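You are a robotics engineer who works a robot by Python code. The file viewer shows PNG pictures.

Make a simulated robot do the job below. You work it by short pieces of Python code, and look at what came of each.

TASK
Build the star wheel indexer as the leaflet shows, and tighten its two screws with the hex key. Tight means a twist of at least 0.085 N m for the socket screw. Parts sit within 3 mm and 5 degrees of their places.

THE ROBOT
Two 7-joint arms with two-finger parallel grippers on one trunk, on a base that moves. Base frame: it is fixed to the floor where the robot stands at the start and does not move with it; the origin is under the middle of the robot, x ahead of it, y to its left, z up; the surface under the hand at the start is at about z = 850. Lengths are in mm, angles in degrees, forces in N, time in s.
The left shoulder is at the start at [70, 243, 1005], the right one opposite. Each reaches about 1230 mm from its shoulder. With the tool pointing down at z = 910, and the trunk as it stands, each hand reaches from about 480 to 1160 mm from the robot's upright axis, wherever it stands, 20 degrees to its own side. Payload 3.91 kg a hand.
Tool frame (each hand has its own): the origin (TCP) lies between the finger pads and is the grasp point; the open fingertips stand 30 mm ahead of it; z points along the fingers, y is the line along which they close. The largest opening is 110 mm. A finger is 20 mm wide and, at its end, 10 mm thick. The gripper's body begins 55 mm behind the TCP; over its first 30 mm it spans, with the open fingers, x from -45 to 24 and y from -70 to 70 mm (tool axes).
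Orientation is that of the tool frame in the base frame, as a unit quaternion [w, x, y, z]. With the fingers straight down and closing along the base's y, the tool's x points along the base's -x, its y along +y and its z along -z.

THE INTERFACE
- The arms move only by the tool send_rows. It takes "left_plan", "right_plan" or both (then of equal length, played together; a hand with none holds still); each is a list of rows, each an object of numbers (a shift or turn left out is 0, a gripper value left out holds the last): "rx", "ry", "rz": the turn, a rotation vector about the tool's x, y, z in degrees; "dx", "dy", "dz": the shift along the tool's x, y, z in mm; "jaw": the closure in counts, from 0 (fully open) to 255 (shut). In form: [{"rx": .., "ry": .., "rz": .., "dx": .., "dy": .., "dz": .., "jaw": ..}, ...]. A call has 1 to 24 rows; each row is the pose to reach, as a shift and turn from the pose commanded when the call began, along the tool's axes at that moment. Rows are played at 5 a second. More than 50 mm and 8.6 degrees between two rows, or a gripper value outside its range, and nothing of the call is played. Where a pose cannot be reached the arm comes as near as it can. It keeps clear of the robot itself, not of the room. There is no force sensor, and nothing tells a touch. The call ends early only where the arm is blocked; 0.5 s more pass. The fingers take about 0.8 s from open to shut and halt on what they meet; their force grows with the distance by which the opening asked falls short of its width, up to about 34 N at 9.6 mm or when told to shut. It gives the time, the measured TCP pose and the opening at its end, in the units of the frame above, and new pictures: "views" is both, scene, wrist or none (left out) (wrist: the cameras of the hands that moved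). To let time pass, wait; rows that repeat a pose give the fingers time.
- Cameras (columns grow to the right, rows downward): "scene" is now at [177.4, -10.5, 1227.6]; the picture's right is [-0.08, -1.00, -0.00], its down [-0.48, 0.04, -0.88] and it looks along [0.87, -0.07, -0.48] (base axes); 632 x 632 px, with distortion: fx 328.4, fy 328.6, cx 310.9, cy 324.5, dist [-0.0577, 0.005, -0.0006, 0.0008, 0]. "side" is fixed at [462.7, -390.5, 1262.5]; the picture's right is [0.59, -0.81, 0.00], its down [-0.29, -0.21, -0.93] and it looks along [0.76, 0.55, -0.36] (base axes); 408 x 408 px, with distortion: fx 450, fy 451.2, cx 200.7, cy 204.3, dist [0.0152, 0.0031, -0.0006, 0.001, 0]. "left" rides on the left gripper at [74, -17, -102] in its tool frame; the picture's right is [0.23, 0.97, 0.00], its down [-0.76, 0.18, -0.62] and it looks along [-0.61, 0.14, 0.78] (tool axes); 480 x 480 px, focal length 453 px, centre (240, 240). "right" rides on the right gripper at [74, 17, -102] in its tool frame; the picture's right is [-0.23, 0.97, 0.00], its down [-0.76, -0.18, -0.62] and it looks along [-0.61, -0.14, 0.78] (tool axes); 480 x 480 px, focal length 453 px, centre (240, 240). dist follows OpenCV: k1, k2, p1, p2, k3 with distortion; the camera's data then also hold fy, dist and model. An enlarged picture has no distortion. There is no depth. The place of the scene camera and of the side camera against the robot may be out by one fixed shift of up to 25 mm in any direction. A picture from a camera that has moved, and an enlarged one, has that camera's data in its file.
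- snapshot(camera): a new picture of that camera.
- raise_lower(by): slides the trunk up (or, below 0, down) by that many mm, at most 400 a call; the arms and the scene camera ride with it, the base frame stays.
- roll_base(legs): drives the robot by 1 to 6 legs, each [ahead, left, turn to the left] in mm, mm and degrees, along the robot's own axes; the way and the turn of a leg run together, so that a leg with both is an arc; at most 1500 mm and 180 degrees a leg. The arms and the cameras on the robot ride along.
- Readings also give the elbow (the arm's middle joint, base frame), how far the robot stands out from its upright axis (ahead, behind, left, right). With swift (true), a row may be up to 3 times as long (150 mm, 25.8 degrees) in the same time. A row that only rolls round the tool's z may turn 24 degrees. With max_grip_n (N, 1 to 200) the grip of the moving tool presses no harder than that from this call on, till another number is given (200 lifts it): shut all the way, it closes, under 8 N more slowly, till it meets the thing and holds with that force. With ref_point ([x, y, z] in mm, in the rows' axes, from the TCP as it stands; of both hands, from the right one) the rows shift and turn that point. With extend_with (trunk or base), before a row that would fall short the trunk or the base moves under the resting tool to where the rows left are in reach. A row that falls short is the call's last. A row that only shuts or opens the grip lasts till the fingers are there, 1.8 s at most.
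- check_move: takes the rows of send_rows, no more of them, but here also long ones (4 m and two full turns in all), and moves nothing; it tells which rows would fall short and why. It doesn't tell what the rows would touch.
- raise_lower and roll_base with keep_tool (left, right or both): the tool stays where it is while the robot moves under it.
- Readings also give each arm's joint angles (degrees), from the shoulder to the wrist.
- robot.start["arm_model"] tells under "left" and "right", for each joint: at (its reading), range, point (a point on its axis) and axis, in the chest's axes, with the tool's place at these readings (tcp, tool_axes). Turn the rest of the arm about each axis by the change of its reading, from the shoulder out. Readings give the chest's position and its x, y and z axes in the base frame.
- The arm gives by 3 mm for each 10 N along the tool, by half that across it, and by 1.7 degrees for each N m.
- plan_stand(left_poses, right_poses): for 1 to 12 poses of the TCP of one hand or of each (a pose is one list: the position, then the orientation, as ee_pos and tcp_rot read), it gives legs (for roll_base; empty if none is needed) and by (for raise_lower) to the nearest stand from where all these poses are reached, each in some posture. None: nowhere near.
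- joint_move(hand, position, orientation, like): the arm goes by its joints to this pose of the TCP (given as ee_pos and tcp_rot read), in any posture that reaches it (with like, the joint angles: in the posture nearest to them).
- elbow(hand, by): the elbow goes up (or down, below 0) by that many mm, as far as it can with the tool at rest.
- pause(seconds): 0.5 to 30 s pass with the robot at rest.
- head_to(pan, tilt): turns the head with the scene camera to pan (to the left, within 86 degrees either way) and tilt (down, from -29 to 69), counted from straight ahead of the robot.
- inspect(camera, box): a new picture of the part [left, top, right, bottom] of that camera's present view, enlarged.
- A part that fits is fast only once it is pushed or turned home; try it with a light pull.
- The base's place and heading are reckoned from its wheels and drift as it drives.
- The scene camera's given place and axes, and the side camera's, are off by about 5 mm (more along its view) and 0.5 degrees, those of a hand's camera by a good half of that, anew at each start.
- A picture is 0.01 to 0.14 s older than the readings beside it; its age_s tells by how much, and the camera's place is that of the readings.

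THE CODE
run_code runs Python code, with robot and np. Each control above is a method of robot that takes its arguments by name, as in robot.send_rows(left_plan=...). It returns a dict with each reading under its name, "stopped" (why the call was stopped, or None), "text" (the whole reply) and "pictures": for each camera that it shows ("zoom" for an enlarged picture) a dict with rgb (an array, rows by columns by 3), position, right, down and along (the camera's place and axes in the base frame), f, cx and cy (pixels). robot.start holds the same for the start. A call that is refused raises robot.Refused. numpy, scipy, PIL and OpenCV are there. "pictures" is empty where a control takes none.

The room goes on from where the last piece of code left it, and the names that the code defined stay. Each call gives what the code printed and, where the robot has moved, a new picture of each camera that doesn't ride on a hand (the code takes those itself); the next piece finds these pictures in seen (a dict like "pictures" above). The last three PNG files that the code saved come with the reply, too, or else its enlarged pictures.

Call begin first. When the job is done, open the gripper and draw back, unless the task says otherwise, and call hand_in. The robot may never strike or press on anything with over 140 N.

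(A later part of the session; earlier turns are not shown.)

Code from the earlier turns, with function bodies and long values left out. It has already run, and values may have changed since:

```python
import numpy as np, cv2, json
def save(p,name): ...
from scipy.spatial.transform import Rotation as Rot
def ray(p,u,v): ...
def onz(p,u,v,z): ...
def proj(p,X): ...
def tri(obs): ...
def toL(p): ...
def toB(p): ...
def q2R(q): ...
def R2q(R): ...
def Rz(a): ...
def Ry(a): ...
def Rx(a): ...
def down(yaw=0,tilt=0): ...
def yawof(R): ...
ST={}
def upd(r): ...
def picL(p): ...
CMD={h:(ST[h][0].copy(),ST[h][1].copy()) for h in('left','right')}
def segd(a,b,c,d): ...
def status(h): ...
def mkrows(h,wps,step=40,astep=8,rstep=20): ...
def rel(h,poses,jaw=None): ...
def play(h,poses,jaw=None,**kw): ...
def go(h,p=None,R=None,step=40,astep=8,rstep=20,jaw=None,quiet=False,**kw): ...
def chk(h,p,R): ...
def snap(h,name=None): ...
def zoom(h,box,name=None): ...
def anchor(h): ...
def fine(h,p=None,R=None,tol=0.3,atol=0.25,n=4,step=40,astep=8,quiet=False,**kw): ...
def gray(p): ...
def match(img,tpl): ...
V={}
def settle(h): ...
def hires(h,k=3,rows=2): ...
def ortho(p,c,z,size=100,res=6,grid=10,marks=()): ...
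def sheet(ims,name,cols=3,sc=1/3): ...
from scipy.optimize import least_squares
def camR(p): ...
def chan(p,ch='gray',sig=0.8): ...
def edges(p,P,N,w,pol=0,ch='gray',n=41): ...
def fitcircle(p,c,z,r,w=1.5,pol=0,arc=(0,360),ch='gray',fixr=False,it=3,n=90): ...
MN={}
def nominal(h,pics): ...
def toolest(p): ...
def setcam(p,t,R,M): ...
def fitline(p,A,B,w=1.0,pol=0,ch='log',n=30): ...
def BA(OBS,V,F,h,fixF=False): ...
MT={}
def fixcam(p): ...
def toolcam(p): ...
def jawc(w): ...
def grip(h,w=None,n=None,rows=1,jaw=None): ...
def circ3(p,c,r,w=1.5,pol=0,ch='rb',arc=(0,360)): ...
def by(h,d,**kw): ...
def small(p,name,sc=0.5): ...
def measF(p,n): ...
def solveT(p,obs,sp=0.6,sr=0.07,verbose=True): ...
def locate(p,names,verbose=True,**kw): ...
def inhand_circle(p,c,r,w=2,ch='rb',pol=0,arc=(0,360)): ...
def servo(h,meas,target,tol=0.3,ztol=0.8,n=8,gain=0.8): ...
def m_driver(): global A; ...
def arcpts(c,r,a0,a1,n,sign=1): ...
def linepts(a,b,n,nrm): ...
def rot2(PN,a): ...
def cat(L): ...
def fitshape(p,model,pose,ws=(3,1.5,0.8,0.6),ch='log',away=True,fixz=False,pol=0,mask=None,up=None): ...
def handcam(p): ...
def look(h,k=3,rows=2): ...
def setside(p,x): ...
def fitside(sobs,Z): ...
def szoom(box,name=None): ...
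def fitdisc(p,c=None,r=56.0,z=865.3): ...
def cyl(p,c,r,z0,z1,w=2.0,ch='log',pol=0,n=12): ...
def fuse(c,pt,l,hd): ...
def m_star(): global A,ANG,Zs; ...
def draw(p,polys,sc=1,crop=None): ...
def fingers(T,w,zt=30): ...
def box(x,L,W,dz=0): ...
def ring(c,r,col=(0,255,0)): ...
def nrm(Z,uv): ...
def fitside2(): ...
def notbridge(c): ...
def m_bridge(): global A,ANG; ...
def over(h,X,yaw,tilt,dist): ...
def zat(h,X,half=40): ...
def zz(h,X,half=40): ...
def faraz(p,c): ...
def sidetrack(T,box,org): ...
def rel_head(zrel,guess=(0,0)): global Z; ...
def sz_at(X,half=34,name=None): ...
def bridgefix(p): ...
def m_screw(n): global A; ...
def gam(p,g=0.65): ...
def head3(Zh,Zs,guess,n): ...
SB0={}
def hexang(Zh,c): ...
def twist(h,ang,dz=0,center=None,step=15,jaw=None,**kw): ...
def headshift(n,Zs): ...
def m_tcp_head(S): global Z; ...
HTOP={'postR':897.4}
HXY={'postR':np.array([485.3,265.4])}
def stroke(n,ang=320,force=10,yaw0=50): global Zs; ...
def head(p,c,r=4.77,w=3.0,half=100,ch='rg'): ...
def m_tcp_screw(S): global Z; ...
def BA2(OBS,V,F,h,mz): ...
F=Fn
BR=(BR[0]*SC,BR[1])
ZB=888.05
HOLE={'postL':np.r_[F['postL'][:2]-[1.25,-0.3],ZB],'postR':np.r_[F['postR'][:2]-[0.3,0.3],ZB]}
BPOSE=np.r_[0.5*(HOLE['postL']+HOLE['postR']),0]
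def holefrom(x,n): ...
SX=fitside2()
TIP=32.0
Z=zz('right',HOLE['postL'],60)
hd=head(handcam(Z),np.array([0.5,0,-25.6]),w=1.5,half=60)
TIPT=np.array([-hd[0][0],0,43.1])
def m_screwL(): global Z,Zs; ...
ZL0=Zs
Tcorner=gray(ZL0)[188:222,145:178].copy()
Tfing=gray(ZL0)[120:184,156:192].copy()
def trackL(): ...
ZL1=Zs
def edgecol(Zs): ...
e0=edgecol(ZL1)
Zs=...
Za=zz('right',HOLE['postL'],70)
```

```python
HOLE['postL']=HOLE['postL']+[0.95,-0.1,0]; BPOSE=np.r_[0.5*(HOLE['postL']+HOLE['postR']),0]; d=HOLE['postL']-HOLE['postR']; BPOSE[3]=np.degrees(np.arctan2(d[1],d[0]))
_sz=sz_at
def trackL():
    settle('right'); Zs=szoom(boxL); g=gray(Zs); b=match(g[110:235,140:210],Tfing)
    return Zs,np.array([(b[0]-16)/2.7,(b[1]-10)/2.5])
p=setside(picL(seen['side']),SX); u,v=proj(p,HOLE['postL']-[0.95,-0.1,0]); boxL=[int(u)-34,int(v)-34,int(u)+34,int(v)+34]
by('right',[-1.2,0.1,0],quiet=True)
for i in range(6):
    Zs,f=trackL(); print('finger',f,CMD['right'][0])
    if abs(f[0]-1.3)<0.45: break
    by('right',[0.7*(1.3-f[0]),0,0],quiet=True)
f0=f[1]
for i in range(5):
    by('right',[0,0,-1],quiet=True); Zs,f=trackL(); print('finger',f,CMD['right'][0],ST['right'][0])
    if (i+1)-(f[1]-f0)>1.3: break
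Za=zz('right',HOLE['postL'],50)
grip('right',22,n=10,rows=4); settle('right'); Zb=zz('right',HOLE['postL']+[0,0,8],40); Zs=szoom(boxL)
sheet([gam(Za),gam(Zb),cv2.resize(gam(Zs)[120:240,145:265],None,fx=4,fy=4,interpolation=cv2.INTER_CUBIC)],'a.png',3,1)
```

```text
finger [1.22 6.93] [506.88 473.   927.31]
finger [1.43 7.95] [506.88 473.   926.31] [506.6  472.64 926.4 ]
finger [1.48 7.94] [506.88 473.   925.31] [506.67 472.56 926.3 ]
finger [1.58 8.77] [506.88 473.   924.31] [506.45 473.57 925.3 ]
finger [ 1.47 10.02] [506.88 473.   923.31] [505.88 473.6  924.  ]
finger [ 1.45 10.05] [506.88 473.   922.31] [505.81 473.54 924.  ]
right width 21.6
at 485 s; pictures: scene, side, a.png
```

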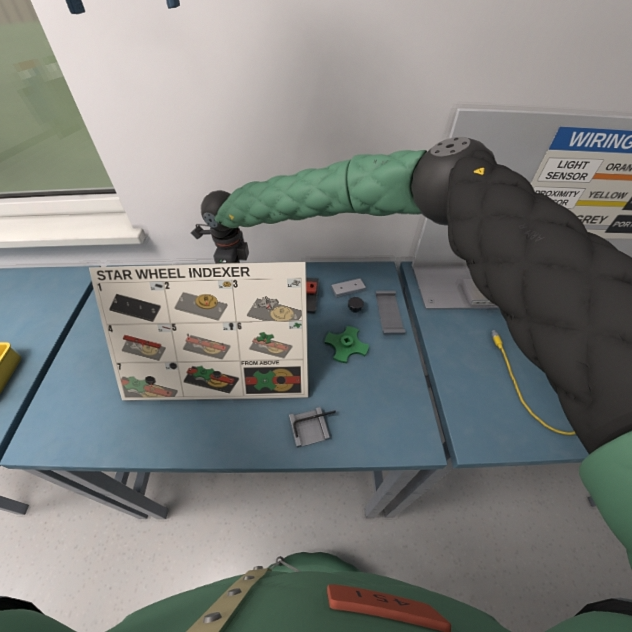

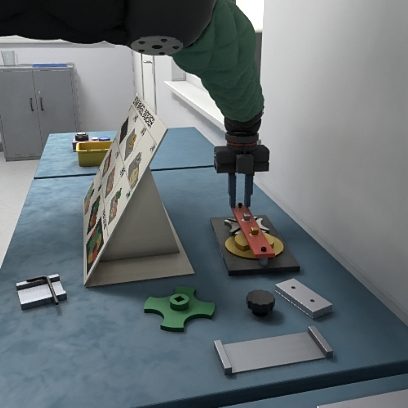

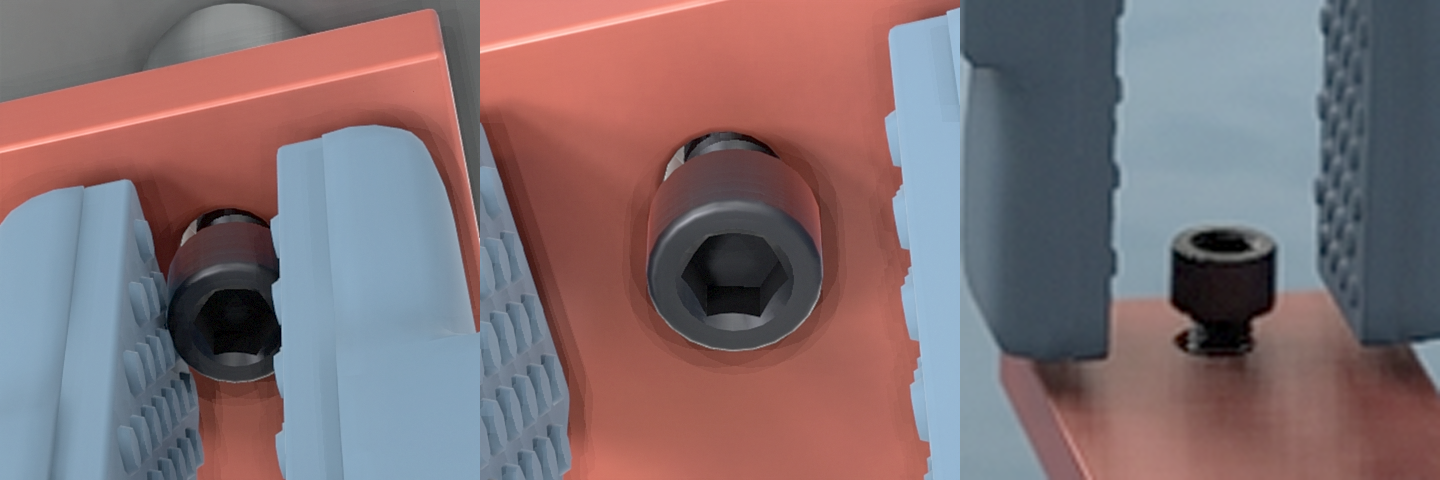

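```python
SB0['postL']=Zs; BOX={'postL':boxL}
_p=setside(picL(seen['side']),SX)
ST['shpostL']=onz(Zs,145+(1214-960)/4,120+342/4,ZB)-HOLE['postL']
HTOP['postL']=898.3; HXY['postL']=F['postL'][:2].copy()
def headshift(n,Zs):
    u,v=HPIX[n]; T=gray(SB0[n])[v-15:v+10,u-17:u+17]
    x,y,s=match(gray(Zs)[v-35:v+40,u-32:u+32],T); return round(float(x-15),2),round(float(y-20),2),round(float(s),2)
HPIX={'postL':(211,186),'postR':(209,180)}
def boxof(Z): 
    return None
def stroke(n,ang=320,force=10):
    global Zs
    S=np.r_[HXY[n],HTOP[n]]
    servo('right',lambda:m_tcp_head(S),[S[0],S[1],S[2]+TIP-5.5],tol=0.5,ztol=0.8,n=6)
    grip('right',13,n=8); grip('right',0,n=force,rows=6)
    by('right',[0,0,-0.6],quiet=True)
    twist('right',ang,-ang/360,step=8); status('right')
    grip('right',22,rows=4); twist('right',-ang,0.5,step=20)
    Zs=szoom(BOX[n]); hs=headshift(n,Zs); print('head shift px',hs)
    sheet([cv2.resize(gam(Zs)[130:250,150:270],None,fx=4,fy=4,interpolation=cv2.INTER_CUBIC),gam(zz('right',HOLE[n]+[0,0,8],40))],'a.png',2,1)
    return hs
by('right',[0,0,2],quiet=True); twist('right',-146,0,step=20); status('right')
hs=stroke('postL')
```

```text
right p [506.31 473.72 922.9 ] yaw 50.2 z [ 0. -0. -1.] | meas-cmd [-0.56  0.71 -1.41] [-0.24 -0.25  0.22] | w 21.6 J [85.3, 0.5, -108.4, 66.4, -87.8, 70.9, -164.4] elb [ 267.   55. 1283.] clr 116 t 487.5 
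0 at [505.01 473.08 924.67] err [1.64 0.28 0.13] cmd [506.88 473.   924.31]
1 at [506.47 473.29 924.51] err [0.17 0.07 0.29] cmd [508.19 473.22 924.31]
right width 13.3 
right width 8.7 
right p [507.33 473.02 923.  ] yaw 89.9 z [-0.01 -0.   -1.  ] | meas-cmd [-0.86 -0.21  0.18] [-0.17  0.45 -0.09] | w 8.7 J [90.4, -2.5, -119.0, 65.3, -76.7, 64.0, 154.1] elb [ 269.   81. 1336.] clr 135 t 500.4 
right width 21.8 
head shift px (0.16, 2.05, 0.97)
at 505 s; pictures: scene, side, a.png
```

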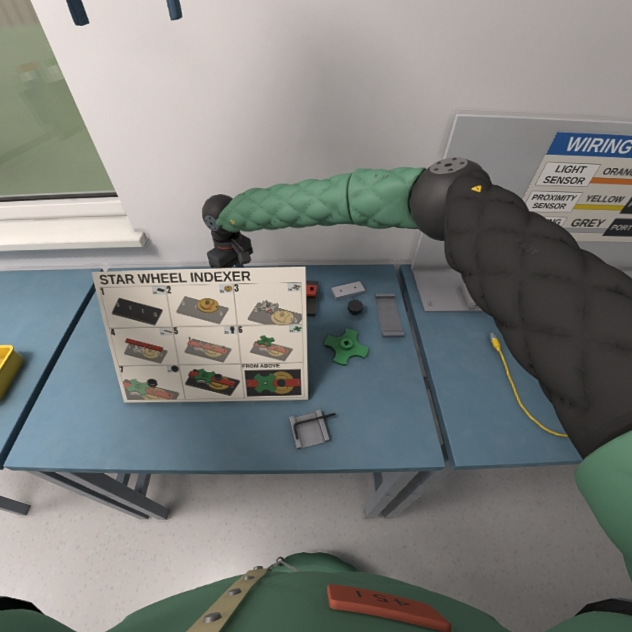

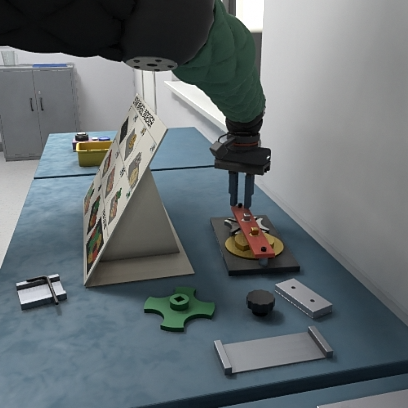

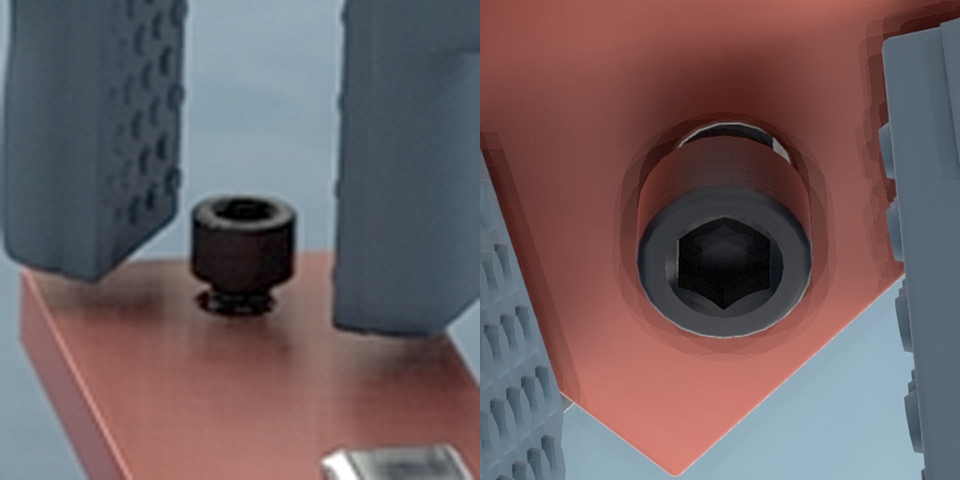

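```python
for i in range(3):
    HTOP['postL']=898.3-hs[1]/2.5; prev=hs[1]
    hs=stroke('postL')
    if hs[1]-prev<1.4: print('little advance'); break
HTOP['postL']=898.3-hs[1]/2.5; HTOP['postR']=898.3-3.26; print(HTOP)
by('right',[0,0,80],step=15)
```

```text
0 at [507.21 473.55 923.1 ] err [-0.56 -0.19  0.88] cmd [508.19 473.22 923.32]
1 at [507.25 473.6  923.15] err [-0.6  -0.24  0.83] cmd [507.74 473.07 924.03]
2 at [506.72 472.79 924.47] err [-0.08  0.57 -0.49] cmd [507.25 472.88 924.69]
3 at [506.49 473.45 924.49] err [ 0.16 -0.09 -0.51] cmd [507.19 473.34 924.29]
right width 15.5 
right width 8.8 
right p [506.64 473.34 923.6 ] yaw 90.2 z [-0. -0. -1.] | meas-cmd [-0.55  0.01  0.79] [-0.01  0.26  0.17] | w 8.4 J [89.9, -2.1, -118.1, 65.4, -77.9, 64.3, 154.3] elb [ 265.   75. 1329.] clr 132 t 520.3 
right width 22.4 
head shift px (-0.09, 4.11, 0.99)
0 at [506.12 473.1  923.99] err [ 0.53  0.26 -0.83] cmd [507.19 473.34 923.31]
1 at [506.38 474.06 923.11] err [ 0.26 -0.7   0.04] cmd [507.61 473.54 922.64]
2 at [506.41 472.88 923.79] err [ 0.24  0.48 -0.63] cmd [507.82 472.98 922.64]
3 at [506.85 473.14 923.73] err [-0.2   0.22 -0.57] cmd [508.02 473.36 922.13]
right width 13.6 
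right width 9.4 
right p [506.67 472.56 921.  ] yaw 90.2 z [-0. -0. -1.] | meas-cmd [-1.35 -0.8   0.36] [-0.27  0.25  0.17] | w 8.5 J [90.2, -2.2, -118.1, 65.5, -77.7, 64.6, 154.2] elb [ 267.   78. 1328.] clr 131 t 540.5 
right width 21.9 
head shift px (-0.08, 6.18, 0.98)
0 at [506.28 472.66 922.49] err [ 0.36  0.7  -0.16] cmd [508.02 473.36 921.14]
1 at [506.49 473.73 922.58] err [ 0.16 -0.38 -0.26] cmd [508.31 473.92 921.14]
right width 12.6 
right width 9.0 
right p [506.79 473.33 921.9 ] yaw 89.9 z [-0.01 -0.01 -1.  ] | meas-cmd [-1.52 -0.59  2.25] [-0.48  0.34 -0.09] | w 8.8 J [88.7, -1.8, -116.2, 65.2, -80.1, 65.9, 154.7] elb [ 268.   72. 1318.] clr 128 t 558.3 
right width 22.0 
head shift px (0.17, 8.38, 0.94)
{'postR': 895.04, 'postL': 894.948}
right p [ 509.65  474.93 1002.3 ] yaw 49.9 z [ 0.  0. -1.] | meas-cmd [1.34 1.01 2.15] [ 0.    0.   -0.12] | w 22.1 J [89.3, 1.6, -106.2, 69.0, -85.2, 74.3, -163.5] elb [ 270.   46. 1330.] clr 167 t 564.9
at 565 s; pictures: scene, side, a.png
```

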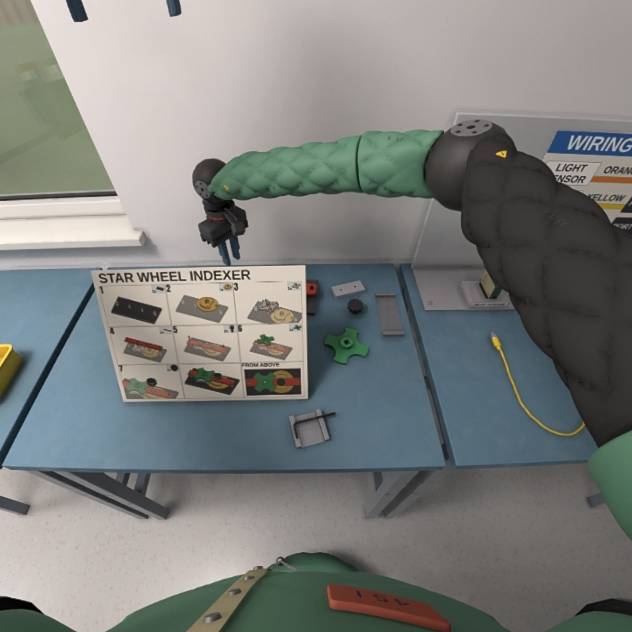

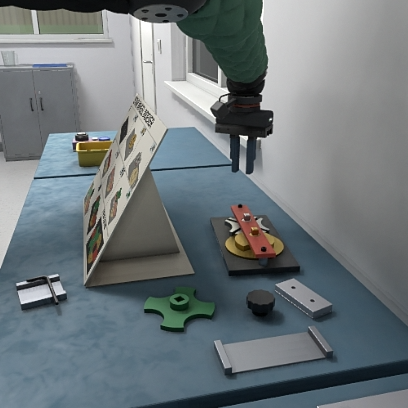

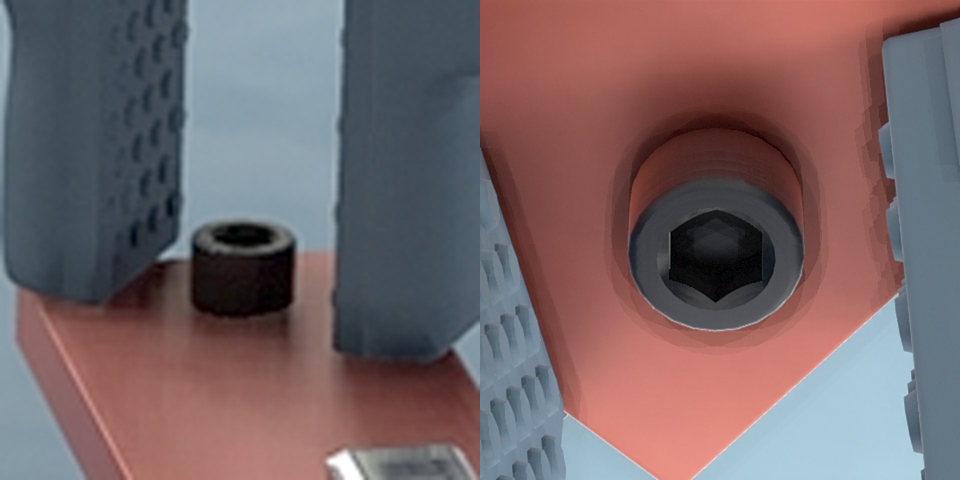

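```python
grip('right',80)
go('right',[480,130,1050],down(0,0),quiet=True)
go('right',[120,130,1050],down(0,10),quiet=True)
go('right',[70,245,1010],down(0,12)); V['k2']=look('right')
go('right',[90,200,1000],down(50,5)); V['k3']=look('right')
sheet([V['k2'],V['k3']],'a.png',2,0.5)
Zs=szoom([10,258,78,326],'b.png')
```

```text
right width 80.0 
right p [  69.11  246.2  1011.4 ] yaw 0.1 z [-0.21  0.   -0.98] | meas-cmd [-0.89  1.2   1.4 ] [ 0.04 -0.08  0.14] | w 80.0 J [92.3, 30.3, -113.5, 136.8, -93.8, 70.2, -76.0] elb [ 206. -220. 1354.] clr 212 t 573.1 
right p [  90.91  199.53 1001.  ] yaw 50.1 z [-0.06 -0.06 -1.  ] | meas-cmd [ 0.91 -0.47  1.  ] [0.3  0.07 0.1 ] | w 80.0 J [95.8, 33.0, -119.2, 139.0, -103.0, 72.1, -124.1] elb [ 190. -244. 1380.] clr 224 t 575.5
at 576 s; pictures: scene, side, a.png, b.png
```

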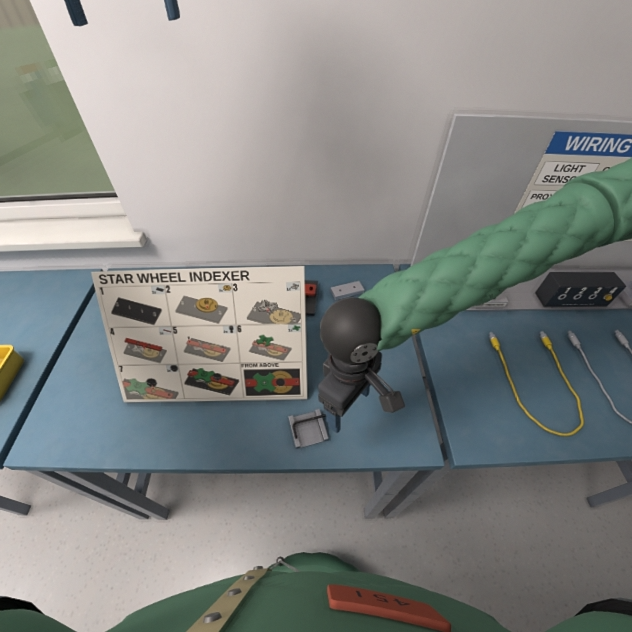

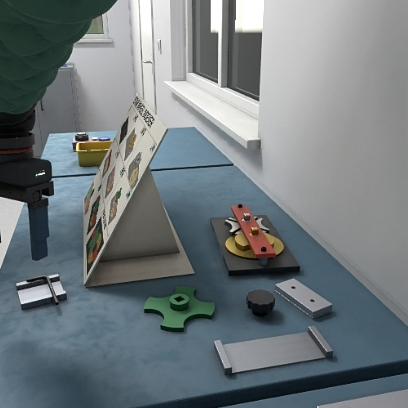

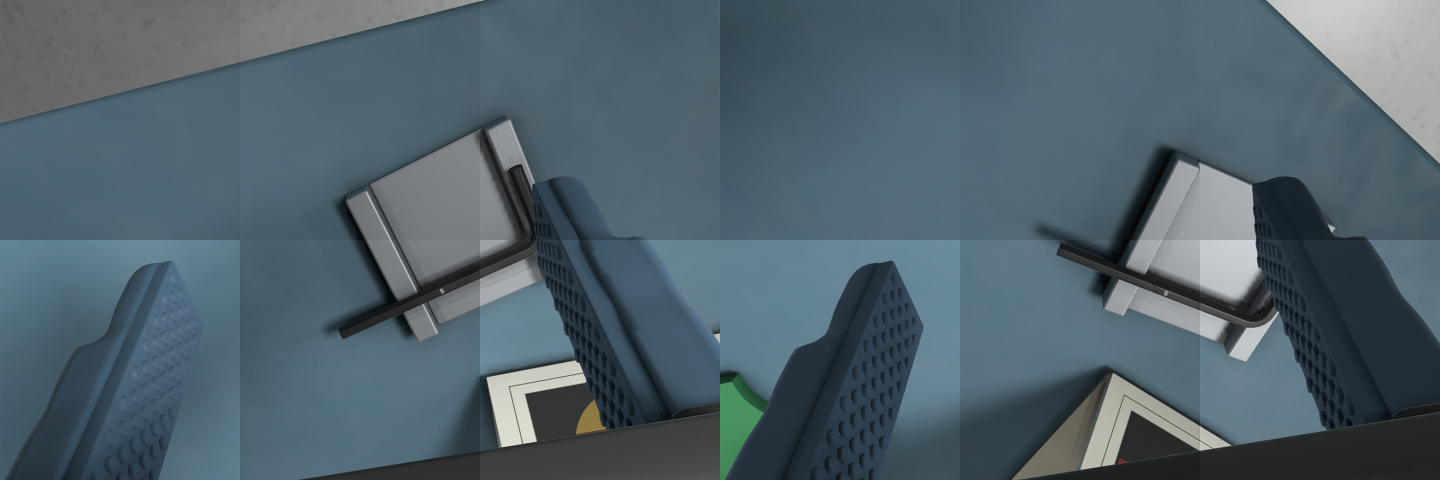

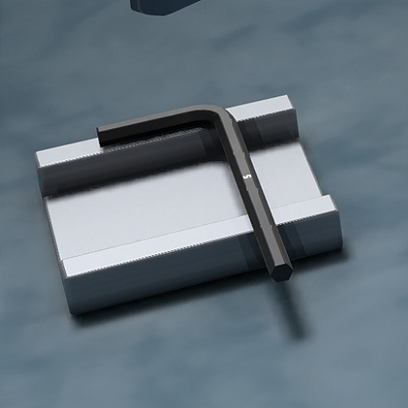

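```python
print('mark',tri([(V['k2'],884,582),(V['k3'],2*(1166-720),587)]),tri([(V['k2'],884,582),(Zs,246.5,177)]))
print('tip',tri([(V['k2'],682,666),(V['k3'],2*(1059-720),498)]))
print('rail corner',tri([(V['k2'],694,402),(V['k3'],2*(1178-720),320)]))
go('right',[75,268,1000],down(-10,12)); V['k4']=look('right')
save(ortho({**V['k4'],'rgb':gam(V['k4'])},[95,270],868,(100,120),7,10),'a.png')
```

```text
mark (array([119.2 , 263.66, 867.11]), [0.07, 0.07]) (array([120.32, 263.7 , 864.54]), [0.17, 0.17])
tip (array([130.55, 218.02, 864.78]), [0.16, 0.16])
rail corner (array([ 76.33, 233.04, 860.88]), [0.1, 0.1])
right p [ 74.95 267.52 999.  ] yaw -10.2 z [-0.21  0.03 -0.98] | meas-cmd [-0.05 -0.48 -1.  ] [-0.13  0.19 -0.22] | w 80.0 J [88.7, 29.2, -111.5, 134.8, -95.9, 70.2, -65.7] elb [ 212. -211. 1328.] clr 200 t 578.0
at 579 s; pictures: scene, side, a.png
```

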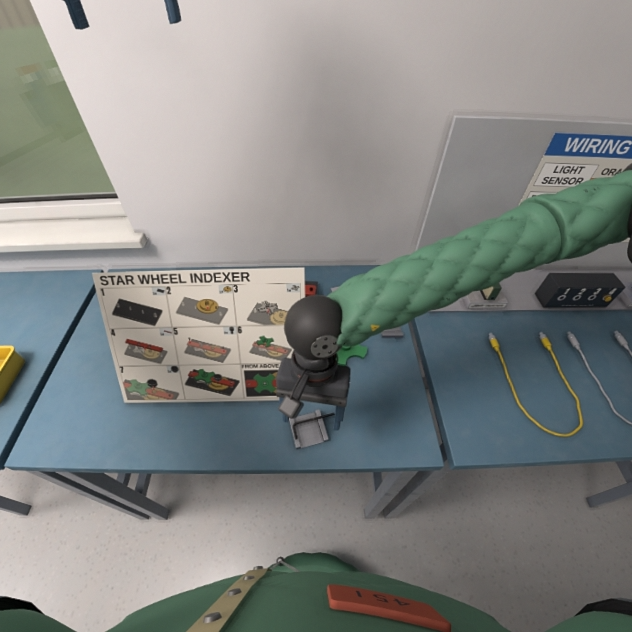

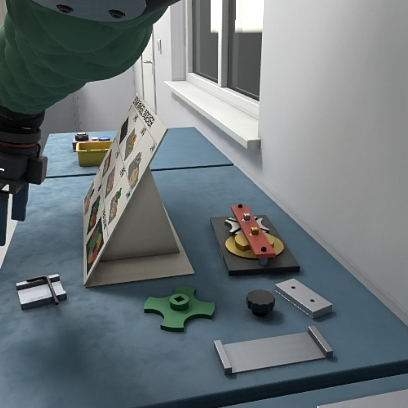

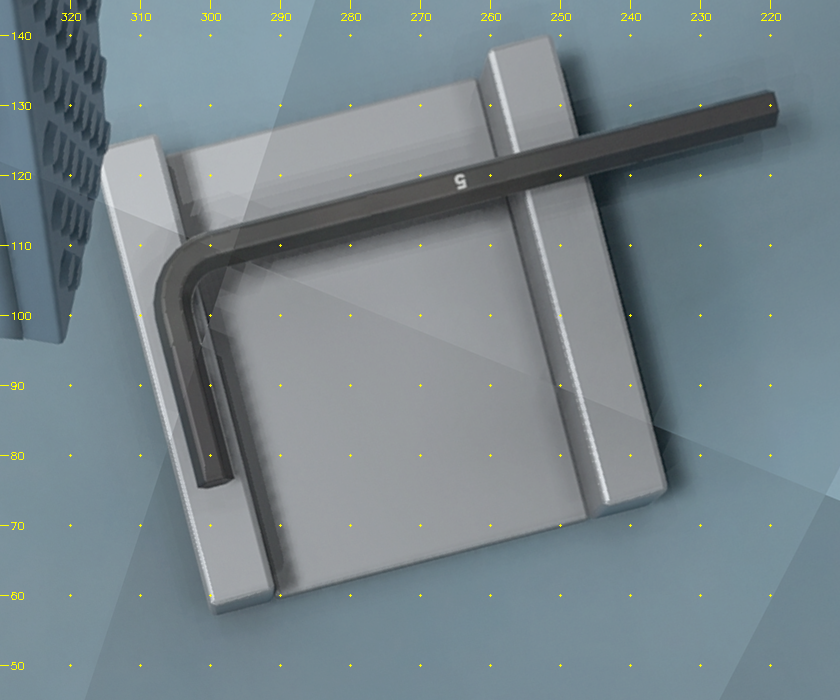

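```python
KC=np.array([109.3,307.5,864.0]); KD=np.array([0.235,-0.972,0]); KYAW=103.6
go('right',[150,100,1050],down(0,0),quiet=True); go('right',[300,-80,1200])
anchor('left'); status('left')
chk('left',[130,330,1250],down(50,0))
go('left',[130,330,1250],down(50,0))
KG=KC+KD*75.5; print(KG)
chk('left',[KG[0],KG[1],890],down(KYAW,0))
```

```text
right p [ 299.68  -82.02 1200.5 ] yaw 0.2 z [-0.01  0.   -1.  ] | meas-cmd [-0.32 -2.02  0.5 ] [0.24 0.34 0.17] | w 80.0 J [110.9, 66.4, -109.5, 121.5, -83.3, 85.2, -127.2] elb [ -42. -455. 1431.] clr 455 t 583.2 
left p [ 365.36  490.41 1509.2 ] yaw -0.6 z [ 0.  0. -1.] | meas-cmd [0. 0. 0.] [0. 0. 0.] | w 109.9 J [107.7, 46.0, -74.2, 102.0, 109.2, -114.5, 61.9] elb [ 117.  875. 1486.] clr 437 t 583.2 
every row is in reach
left p [ 128.27  331.92 1249.3 ] yaw 50.1 z [-0.  0. -1.] | meas-cmd [-1.73  1.92 -0.7 ] [0.08 0.24 0.1 ] | w 109.9 J [110.9, 40.3, -97.4, 139.0, 104.8, -82.2, 147.4] elb [ 146.  832. 1502.] clr 363 t 586.2 
[127.04 234.11 864.  ]
left hand would fall short: row 1 (row 1: joint 6, 7 at its end (1 is at the shoulder); short by 162.0 mm and 23.0 degrees; another posture of the arm reaches the last pose; with extend_with the robot looks for a place from which the rows are in reach)
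at 586 s; pictures: scene, side
```

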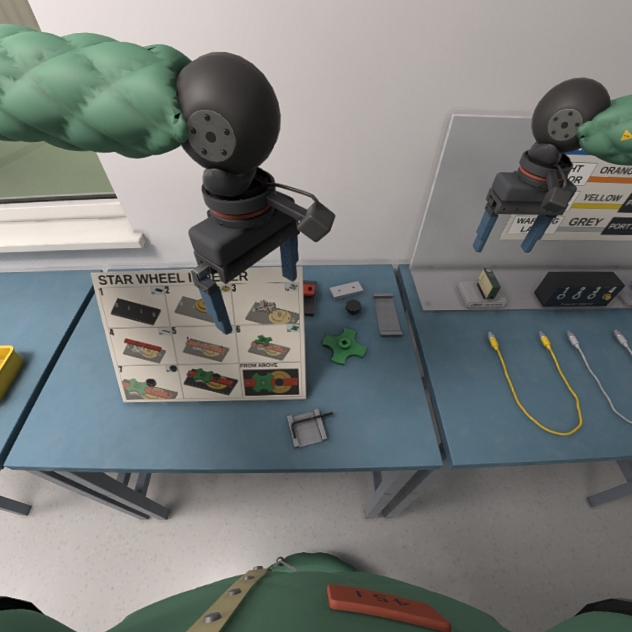

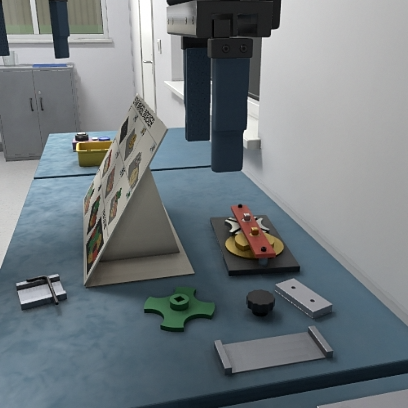

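```python
print('leaflet corner',tri([(V['k2'],974,756),(V['k3'],2*(1112-720),746)]))
KYAW=-76.4; KG=KC+KD*78; print(KG)
go('left',[110,260,1150],down(-30,0),quiet=True); go('left',[KG[0],KG[1],1050],down(KYAW,0)); grip('left',30)
go('left',[KG[0],KG[1],940],step=20)
LV=[]
settle('left'); p=hires('left'); LV.append(p); small(p,'a.png')
t,R=p['tool']; print(R.T@(p['position']-t))
Zs=szoom([0,200,110,330],'b.png')
```

```text
leaflet corner (array([170.51, 276.77, 853.95]), [0.04, 0.04])
[127.63 231.68 864.  ]
left p [ 124.2   232.99 1051.4 ] yaw -76.4 z [-0.  0. -1.] | meas-cmd [-3.43  1.3   1.4 ] [0.18 0.18 0.  ] | w 109.9 J [93.6, 24.9, -107.6, 132.9, 80.9, -76.2, 32.9] elb [ 240.  704. 1369.] clr 213 t 590.7 
left width 30.0 
left p [125.97 232.95 938.8 ] yaw -76.2 z [-0.    0.01 -1.  ] | meas-cmd [-1.66  1.26 -1.2 ] [0.29 0.15 0.16] | w 30.0 J [85.2, 23.4, -114.6, 127.9, 69.3, -72.6, 33.1] elb [ 240.  690. 1297.] clr 151 t 593.2 
[  74.64  -17.63 -103.07]
at 594 s; pictures: scene, side, a.png, b.png
```

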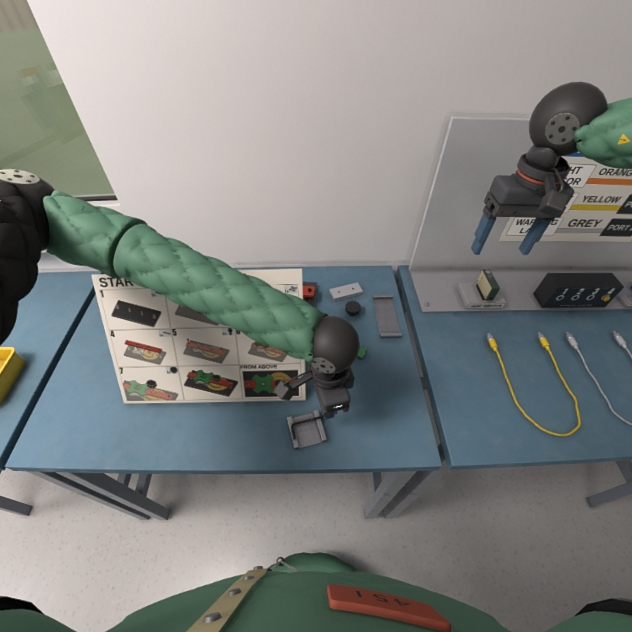

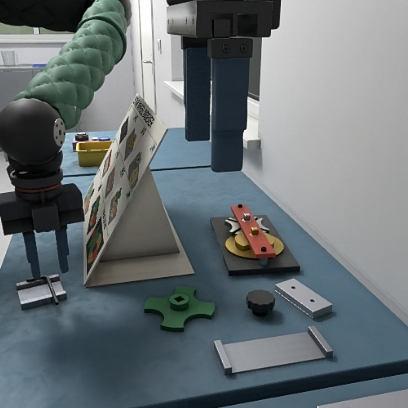

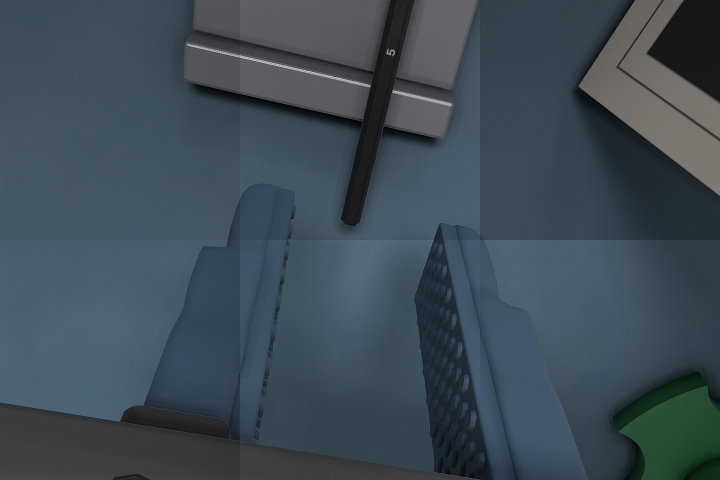

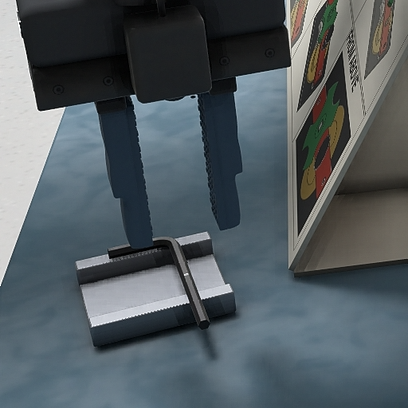

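```python
nominal('left',LV); MN['left']=(np.array([74,-17,-102.]),MN['left'][1]); p=LV[0]
t0,R0=toolest(p)
fo=[([10,-15.6,30.3],(590,381)),([10,15.6,30.3],(882,448)),([-10,15.6,30.3],(830,598))]
wo=[([119.3,263.7,866.5],(783,105)),([170.5,276.8,854],(1158,174)),([130.6,218.3,865],(700,444))]
def f(x):
    M=(MN['left'][0]+x[:3],MN['left'][1]@Rot.from_rotvec(x[3:6],degrees=True).as_matrix())
    tc=setcam(dict(f=p['f'],cx=720,cy=720,raw=0),np.zeros(3),np.eye(3),M); wc=setcam(dict(f=p['f'],cx=720,cy=720,raw=0),t0+x[6:],R0,M)
    return np.concatenate([x[:3]/3,x[3:6]/0.3,x[6:]/1.2]+[(proj(tc,X)-uv)/3 for X,uv in fo]+[(proj(wc,X)-uv)/4 for X,uv in wo])
s=least_squares(f,np.zeros(9)); print(s.x,f(s.x)[9:])
MT['left']=(MN['left'][0]+s.x[:3],MN['left'][1]@Rot.from_rotvec(s.x[3:6],degrees=True).as_matrix())
tcp=t0+s.x[6:]; print(tcp)
by('left',np.r_[KG[:2]-tcp[:2],-32],step=12)
A=look('left'); print(A['T'][0]); 
save(draw({**A,'rgb':gam(A)},[([KC,KC+KD*91.5],(0,255,0)),ring(KG,1)],0.5),'a.png')
Zs=szoom([15,250,83,318],'b.png')
```

```text
[  74.64  -17.63 -103.07]
[-2.26  0.59  0.48  0.01  0.07 -0.02  0.37  0.67  0.43] [ 0.74  0.73 -0.51 -0.8  -0.43  0.13 -0.34  0.29  0.86 -0.16 -0.27 -0.2 ]
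[125.8  233.72 940.16]
left p [127.06 232.31 908.8 ] yaw -76.2 z [-0.    0.01 -1.  ] | meas-cmd [-2.39  2.66  0.8 ] [0.29 0.15 0.16] | w 30.0 J [83.7, 22.7, -116.3, 126.2, 67.1, -71.2, 33.0] elb [ 239.  684. 1281.] clr 138 t 594.7 
[127.02 232.07 909.58]
at 595 s; pictures: scene, side, a.png, b.png
```

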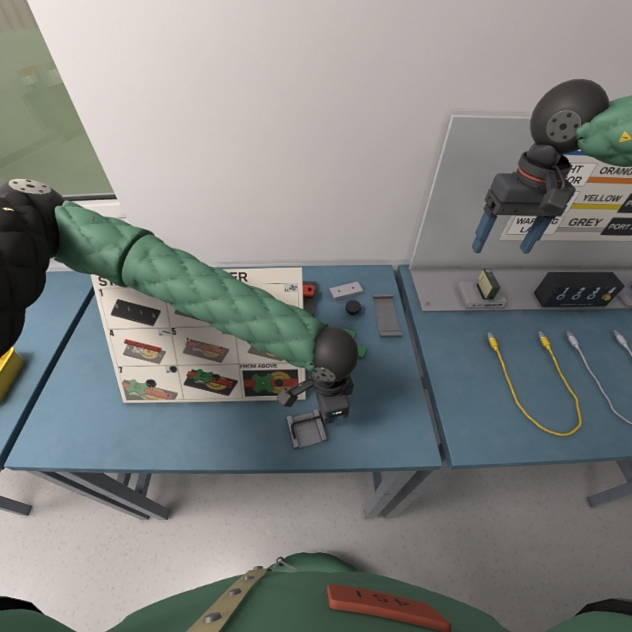

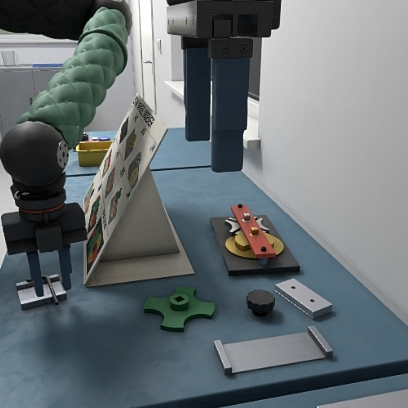

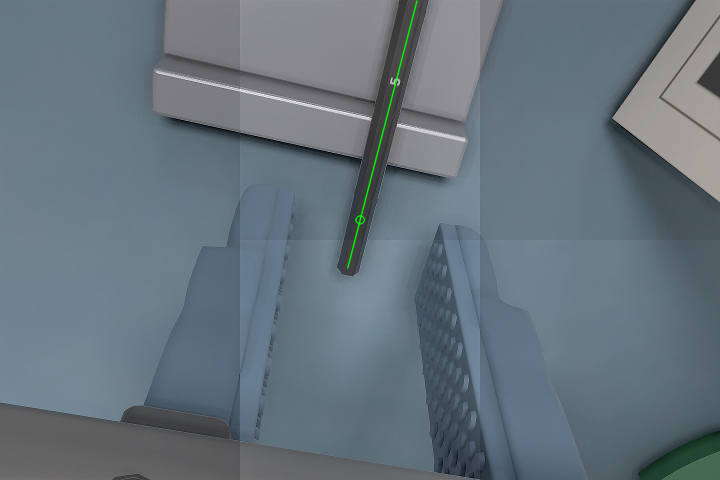

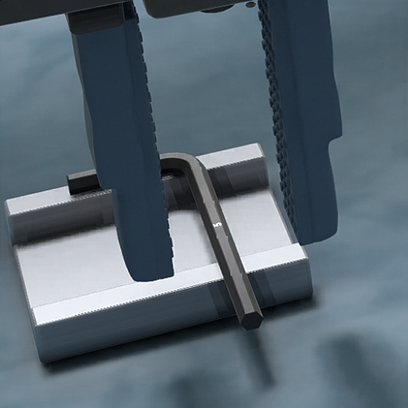

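```python
by('left',[0.5,-0.5,-20],step=8); grip('left',12)
A=look('left'); print(A['T'][0]); A1=A; PICK=(CMD['left'][0].copy(),CMD['left'][1].copy(),A['T'][0].copy())
grip('left',0,n=200,rows=4); A=look('left'); A2=A; Zs=szoom([15,250,83,318])
by('left',[0,0,10],step=5,quiet=True); by('left',[-10,0,60],step=20)
A=look('left'); Zt=szoom([0,200,100,300])
sheet([cv2.resize(gam(q)[0:720,360:1080],None,fx=408/720,fy=408/720,interpolation=cv2.INTER_AREA) for q in (A1,A2,A)]+[gam(Zs),gam(Zt)],'a.png',3,1)
```

```text
left p [128.16 231.82 887.8 ] yaw -76.2 z [-0.    0.01 -1.  ] | meas-cmd [-1.79  2.67 -0.2 ] [0.29 0.15 0.16] | w 30.0 J [82.2, 22.3, -117.1, 124.7, 65.5, -70.6, 32.7] elb [ 240.  682. 1266.] clr 128 t 596.2 
left width 11.7 
[127.51 231.07 889.92]
left width 4.5 
left p [117.98 232.16 958.8 ] yaw -76.4 z [-0.01  0.   -1.  ] | meas-cmd [-1.97  3.01  0.8 ] [0.1  0.33 0.  ] | w 4.5 J [86.8, 23.3, -113.3, 129.8, 71.2, -73.4, 34.2] elb [ 242.  692. 1308.] clr 162 t 601.2
at 602 s; pictures: scene, side, a.png
```

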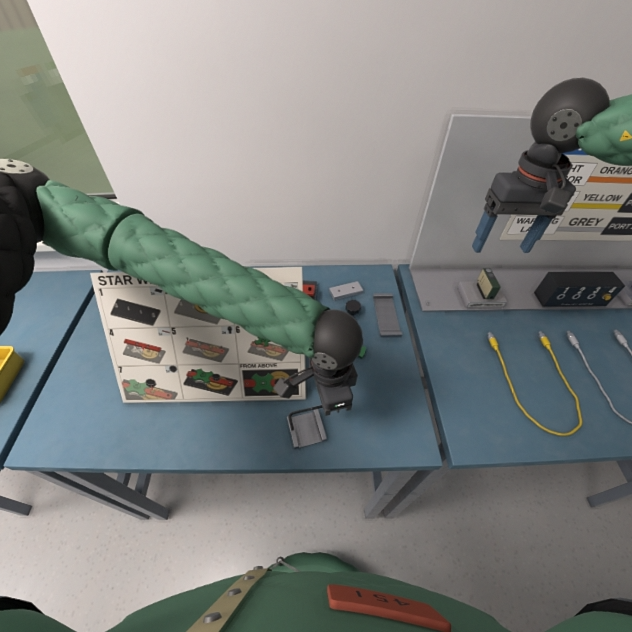

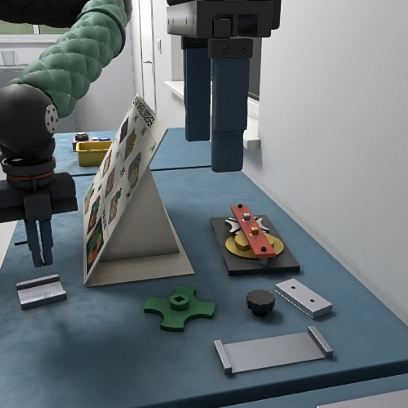

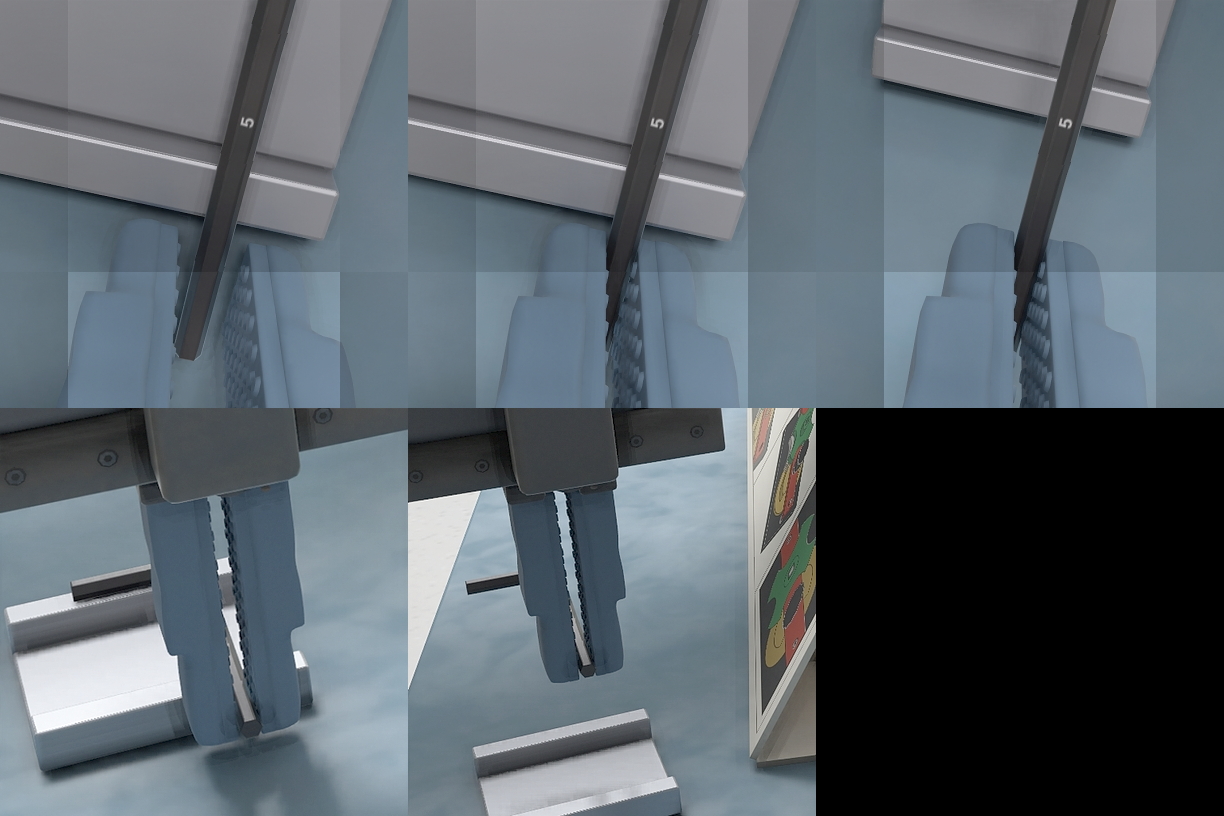

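```python
go('left',[100,235,1100],quiet=True)
zL=np.array([np.cos(np.radians(-80)),np.sin(np.radians(-80)),0]); xL=np.array([0,0,1.]); RHL=np.stack([xL,np.cross(zL,xL),zL],1); PHL=np.array([120,250,1120.])
def chkpath(h,wps):
    r=robot.check_move(**{h+'_plan':rel(h,[(np.array(p,float),R) for p,R in wps])}); print(r['text'])
LPATH=[([100,235,1100],down(-140,0)),([100,235,1100],down(-200,0)),([100,235,1100],down(-260,0)),([110,242,1110],down(-260,-45)),(PHL,RHL)]
print(down(-260,-90).round(2),RHL.round(2),down(-260,90).round(2))
chkpath('left',LPATH[:3])
```

```text
[[ 0.   -0.98 -0.17]
 [-0.   -0.17  0.98]
 [-1.    0.   -0.  ]] [[ 0.   -0.98  0.17]
 [ 0.   -0.17 -0.98]
 [ 1.    0.    0.  ]] [[ 0.   -0.98  0.17]
 [-0.   -0.17 -0.98]
 [ 1.    0.   -0.  ]]
left hand would fall short: row 3 (row 3: the arm would meet the robot's body; short by 0.0 mm and 5.0 degrees; another posture of the arm reaches the last pose; with extend_with the robot looks for a place from which the rows are in reach)
at 604 s; pictures: scene, side
```

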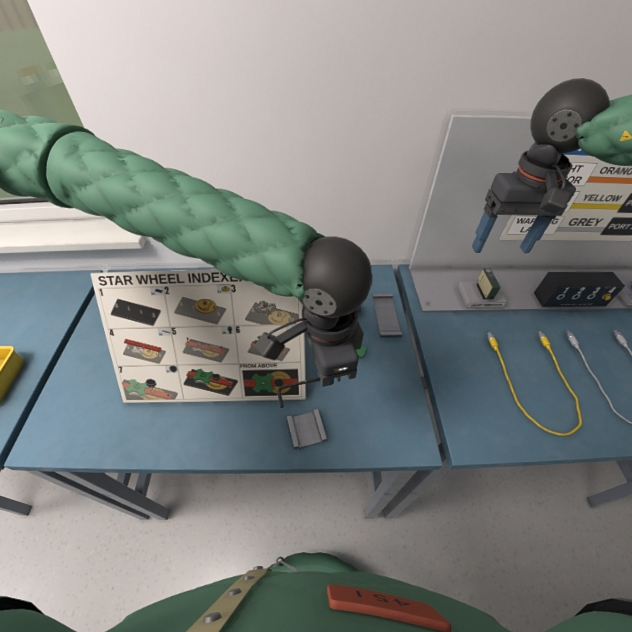

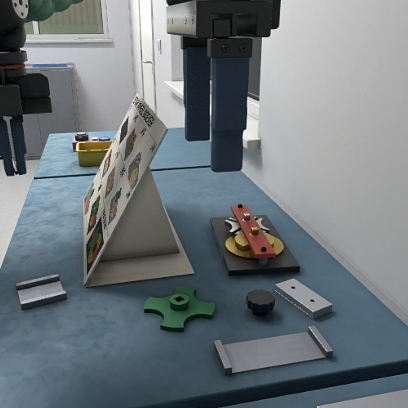

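```python
status('left')
PHL=np.array([160,200,1170.]); RHL=down(-260,90)
LPATH=[([160,200,1170],down(-76,0)),([160,200,1170],down(-140,0)),([160,200,1170],down(-200,0)),([160,200,1170],down(-260,0)),(PHL,down(-260,45)),(PHL,RHL)]
chkpath('left',LPATH)
LPATH2=[([160,200,1170],down(-76,0)),([160,200,1170],down(-140,0)),(PHL,Rx(-45)@down(-170,0)),(PHL,down(-260,90)@Rz(-45)),(PHL,RHL)]
chkpath('left',LPATH2)
```

```text
left p [  98.14  240.11 1100.2 ] yaw -76.4 z [-0.01  0.   -1.  ] | meas-cmd [-1.86  5.11  0.2 ] [0.1  0.33 0.  ] | w 4.5 J [96.8, 25.5, -104.4, 137.0, 85.7, -77.7, 35.5] elb [ 235.  710. 1404.] clr 261 t 603.6 
every row is in reach
left hand would fall short: row 5 (row 5: joint 4 at its end (1 is at the shoulder); short by 1.0 mm and 290.0 degrees; another posture of the arm reaches the last pose; with extend_with the robot looks for a place from which the rows are in reach)
at 604 s; pictures: scene, side
```

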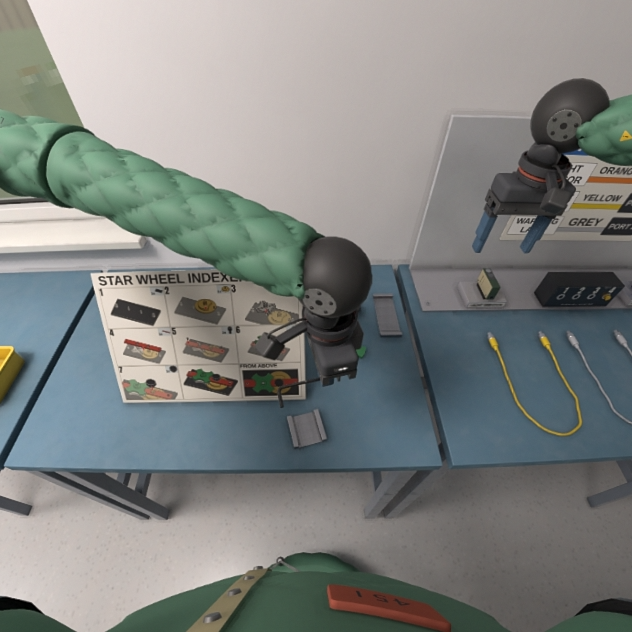

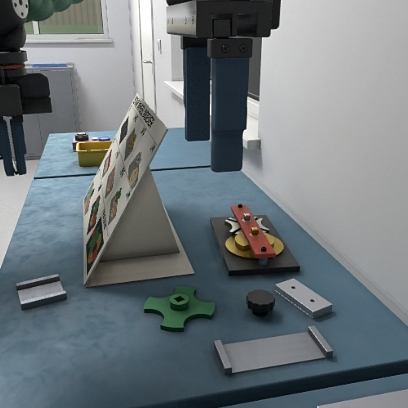

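```python
for p,R in LPATH: go('left',p,R,step=30,astep=6,quiet=True)
settle('left'); status('left')
anchor('left'); go('left',PHL,RHL); settle('left'); status('left')
Zs=szoom([60,20,230,190],'b.png')
```

```text
left p [ 159.59  202.34 1170.5 ] yaw 100.1 z [ 0.17 -0.98 -0.01] | meas-cmd [-0.41  2.34  0.5 ] [0.31 0.41 0.07] | w 4.5 J [51.1, 47.1, -74.1, 138.5, 31.2, -11.5, -149.2] elb [  49.  884. 1110.] clr 183 t 613.0 
left p [ 159.94  201.19 1169.2 ] yaw 100.2 z [ 0.18 -0.98  0.01] | meas-cmd [-0.06  1.19 -0.8 ] [-0.31 -0.15  0.18] | w 4.5 J [50.5, 46.7, -73.7, 138.3, 30.6, -11.3, -149.4] elb [  51.  880. 1104.] clr 182 t 613.5 
left p [ 159.88  201.4  1169.3 ] yaw 100.2 z [ 0.18 -0.98  0.  ] | meas-cmd [-0.12  1.4  -0.7 ] [-0.1  -0.05  0.18] | w 4.5 J [50.5, 46.7, -73.7, 138.3, 30.6, -11.3, -149.4] elb [  51.  880. 1104.] clr 182 t 614.0
at 614 s; pictures: scene, side, b.png
```

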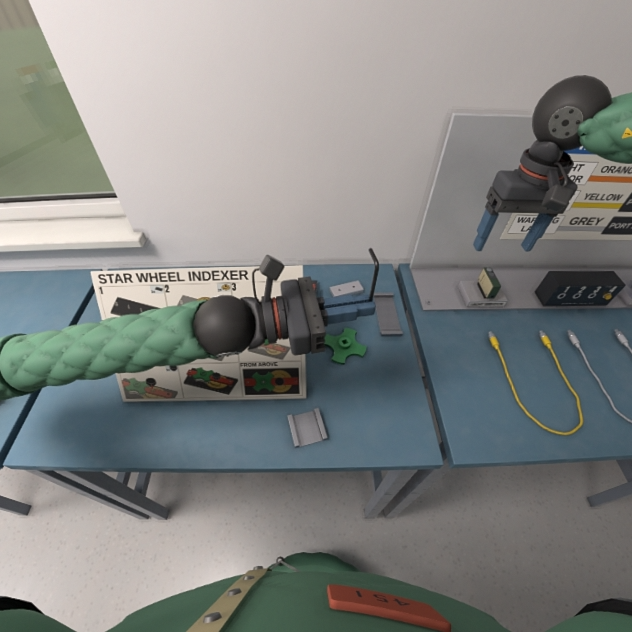

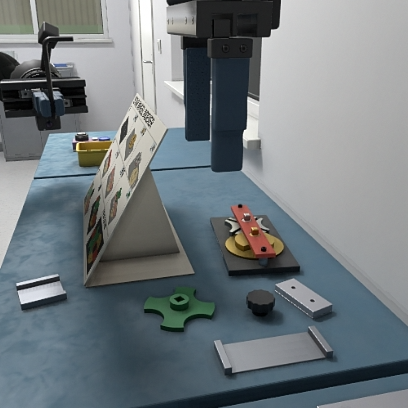

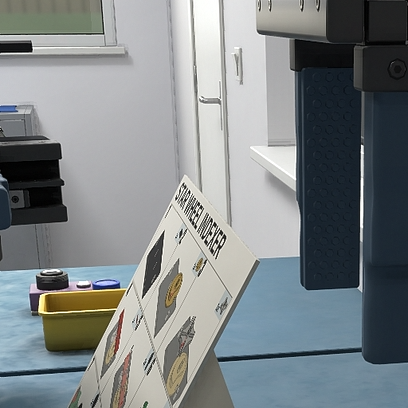

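```python
tL,RLh=ST['left']; KCH=tL+RLh@[77.5,0,26]; print(KCH)
grip('right',30)
chkpath('right',[([250,0,1320],down(10,0)),([KCH[0],KCH[1],1320],down(10,0)),([KCH[0],KCH[1],1256],down(10,0))])
go('right',[250,0,1320],down(10,0),quiet=True); go('right',[KCH[0],KCH[1],1320],step=30); go('right',[KCH[0],KCH[1],1292],step=15)
A=look('right'); print(A['T'][0])
kl=[([KCH+[0,0,-91.5],KCH,KCH+RLh@[0,-34,0]],(0,255,0))]
save(draw({**A,'rgb':gam(A)},kl,0.6),'a.png')
Zs=szoom([10,20,110,130]); save(draw({**Zs,'rgb':gam(Zs)},kl,1.5),'b.png')
```

```text
[ 164.41  175.95 1246.85]
right width 35.2 
every row is in reach
right p [ 164.7  178.3 1319.6] yaw 10.1 z [-0.   -0.01 -1.  ] | meas-cmd [ 0.3   2.35 -0.4 ] [-0.41  0.06  0.07] | w 31.7 J [120.9, 42.9, -100.3, 133.4, -66.4, 83.4, -103.4] elb [  85. -319. 1559.] clr 426 t 621.9 
right p [ 162.77  175.65 1294.1 ] yaw 9.9 z [ 0. -0. -1.] | meas-cmd [-1.64 -0.3   2.1 ] [-0.   -0.26 -0.08] | w 31.5 J [119.3, 43.2, -101.9, 134.8, -69.6, 81.5, -102.6] elb [  94. -319. 1549.] clr 405 t 624.6 
[ 163.12  175.32 1291.8 ]
at 625 s; pictures: scene, side, a.png, b.png
```

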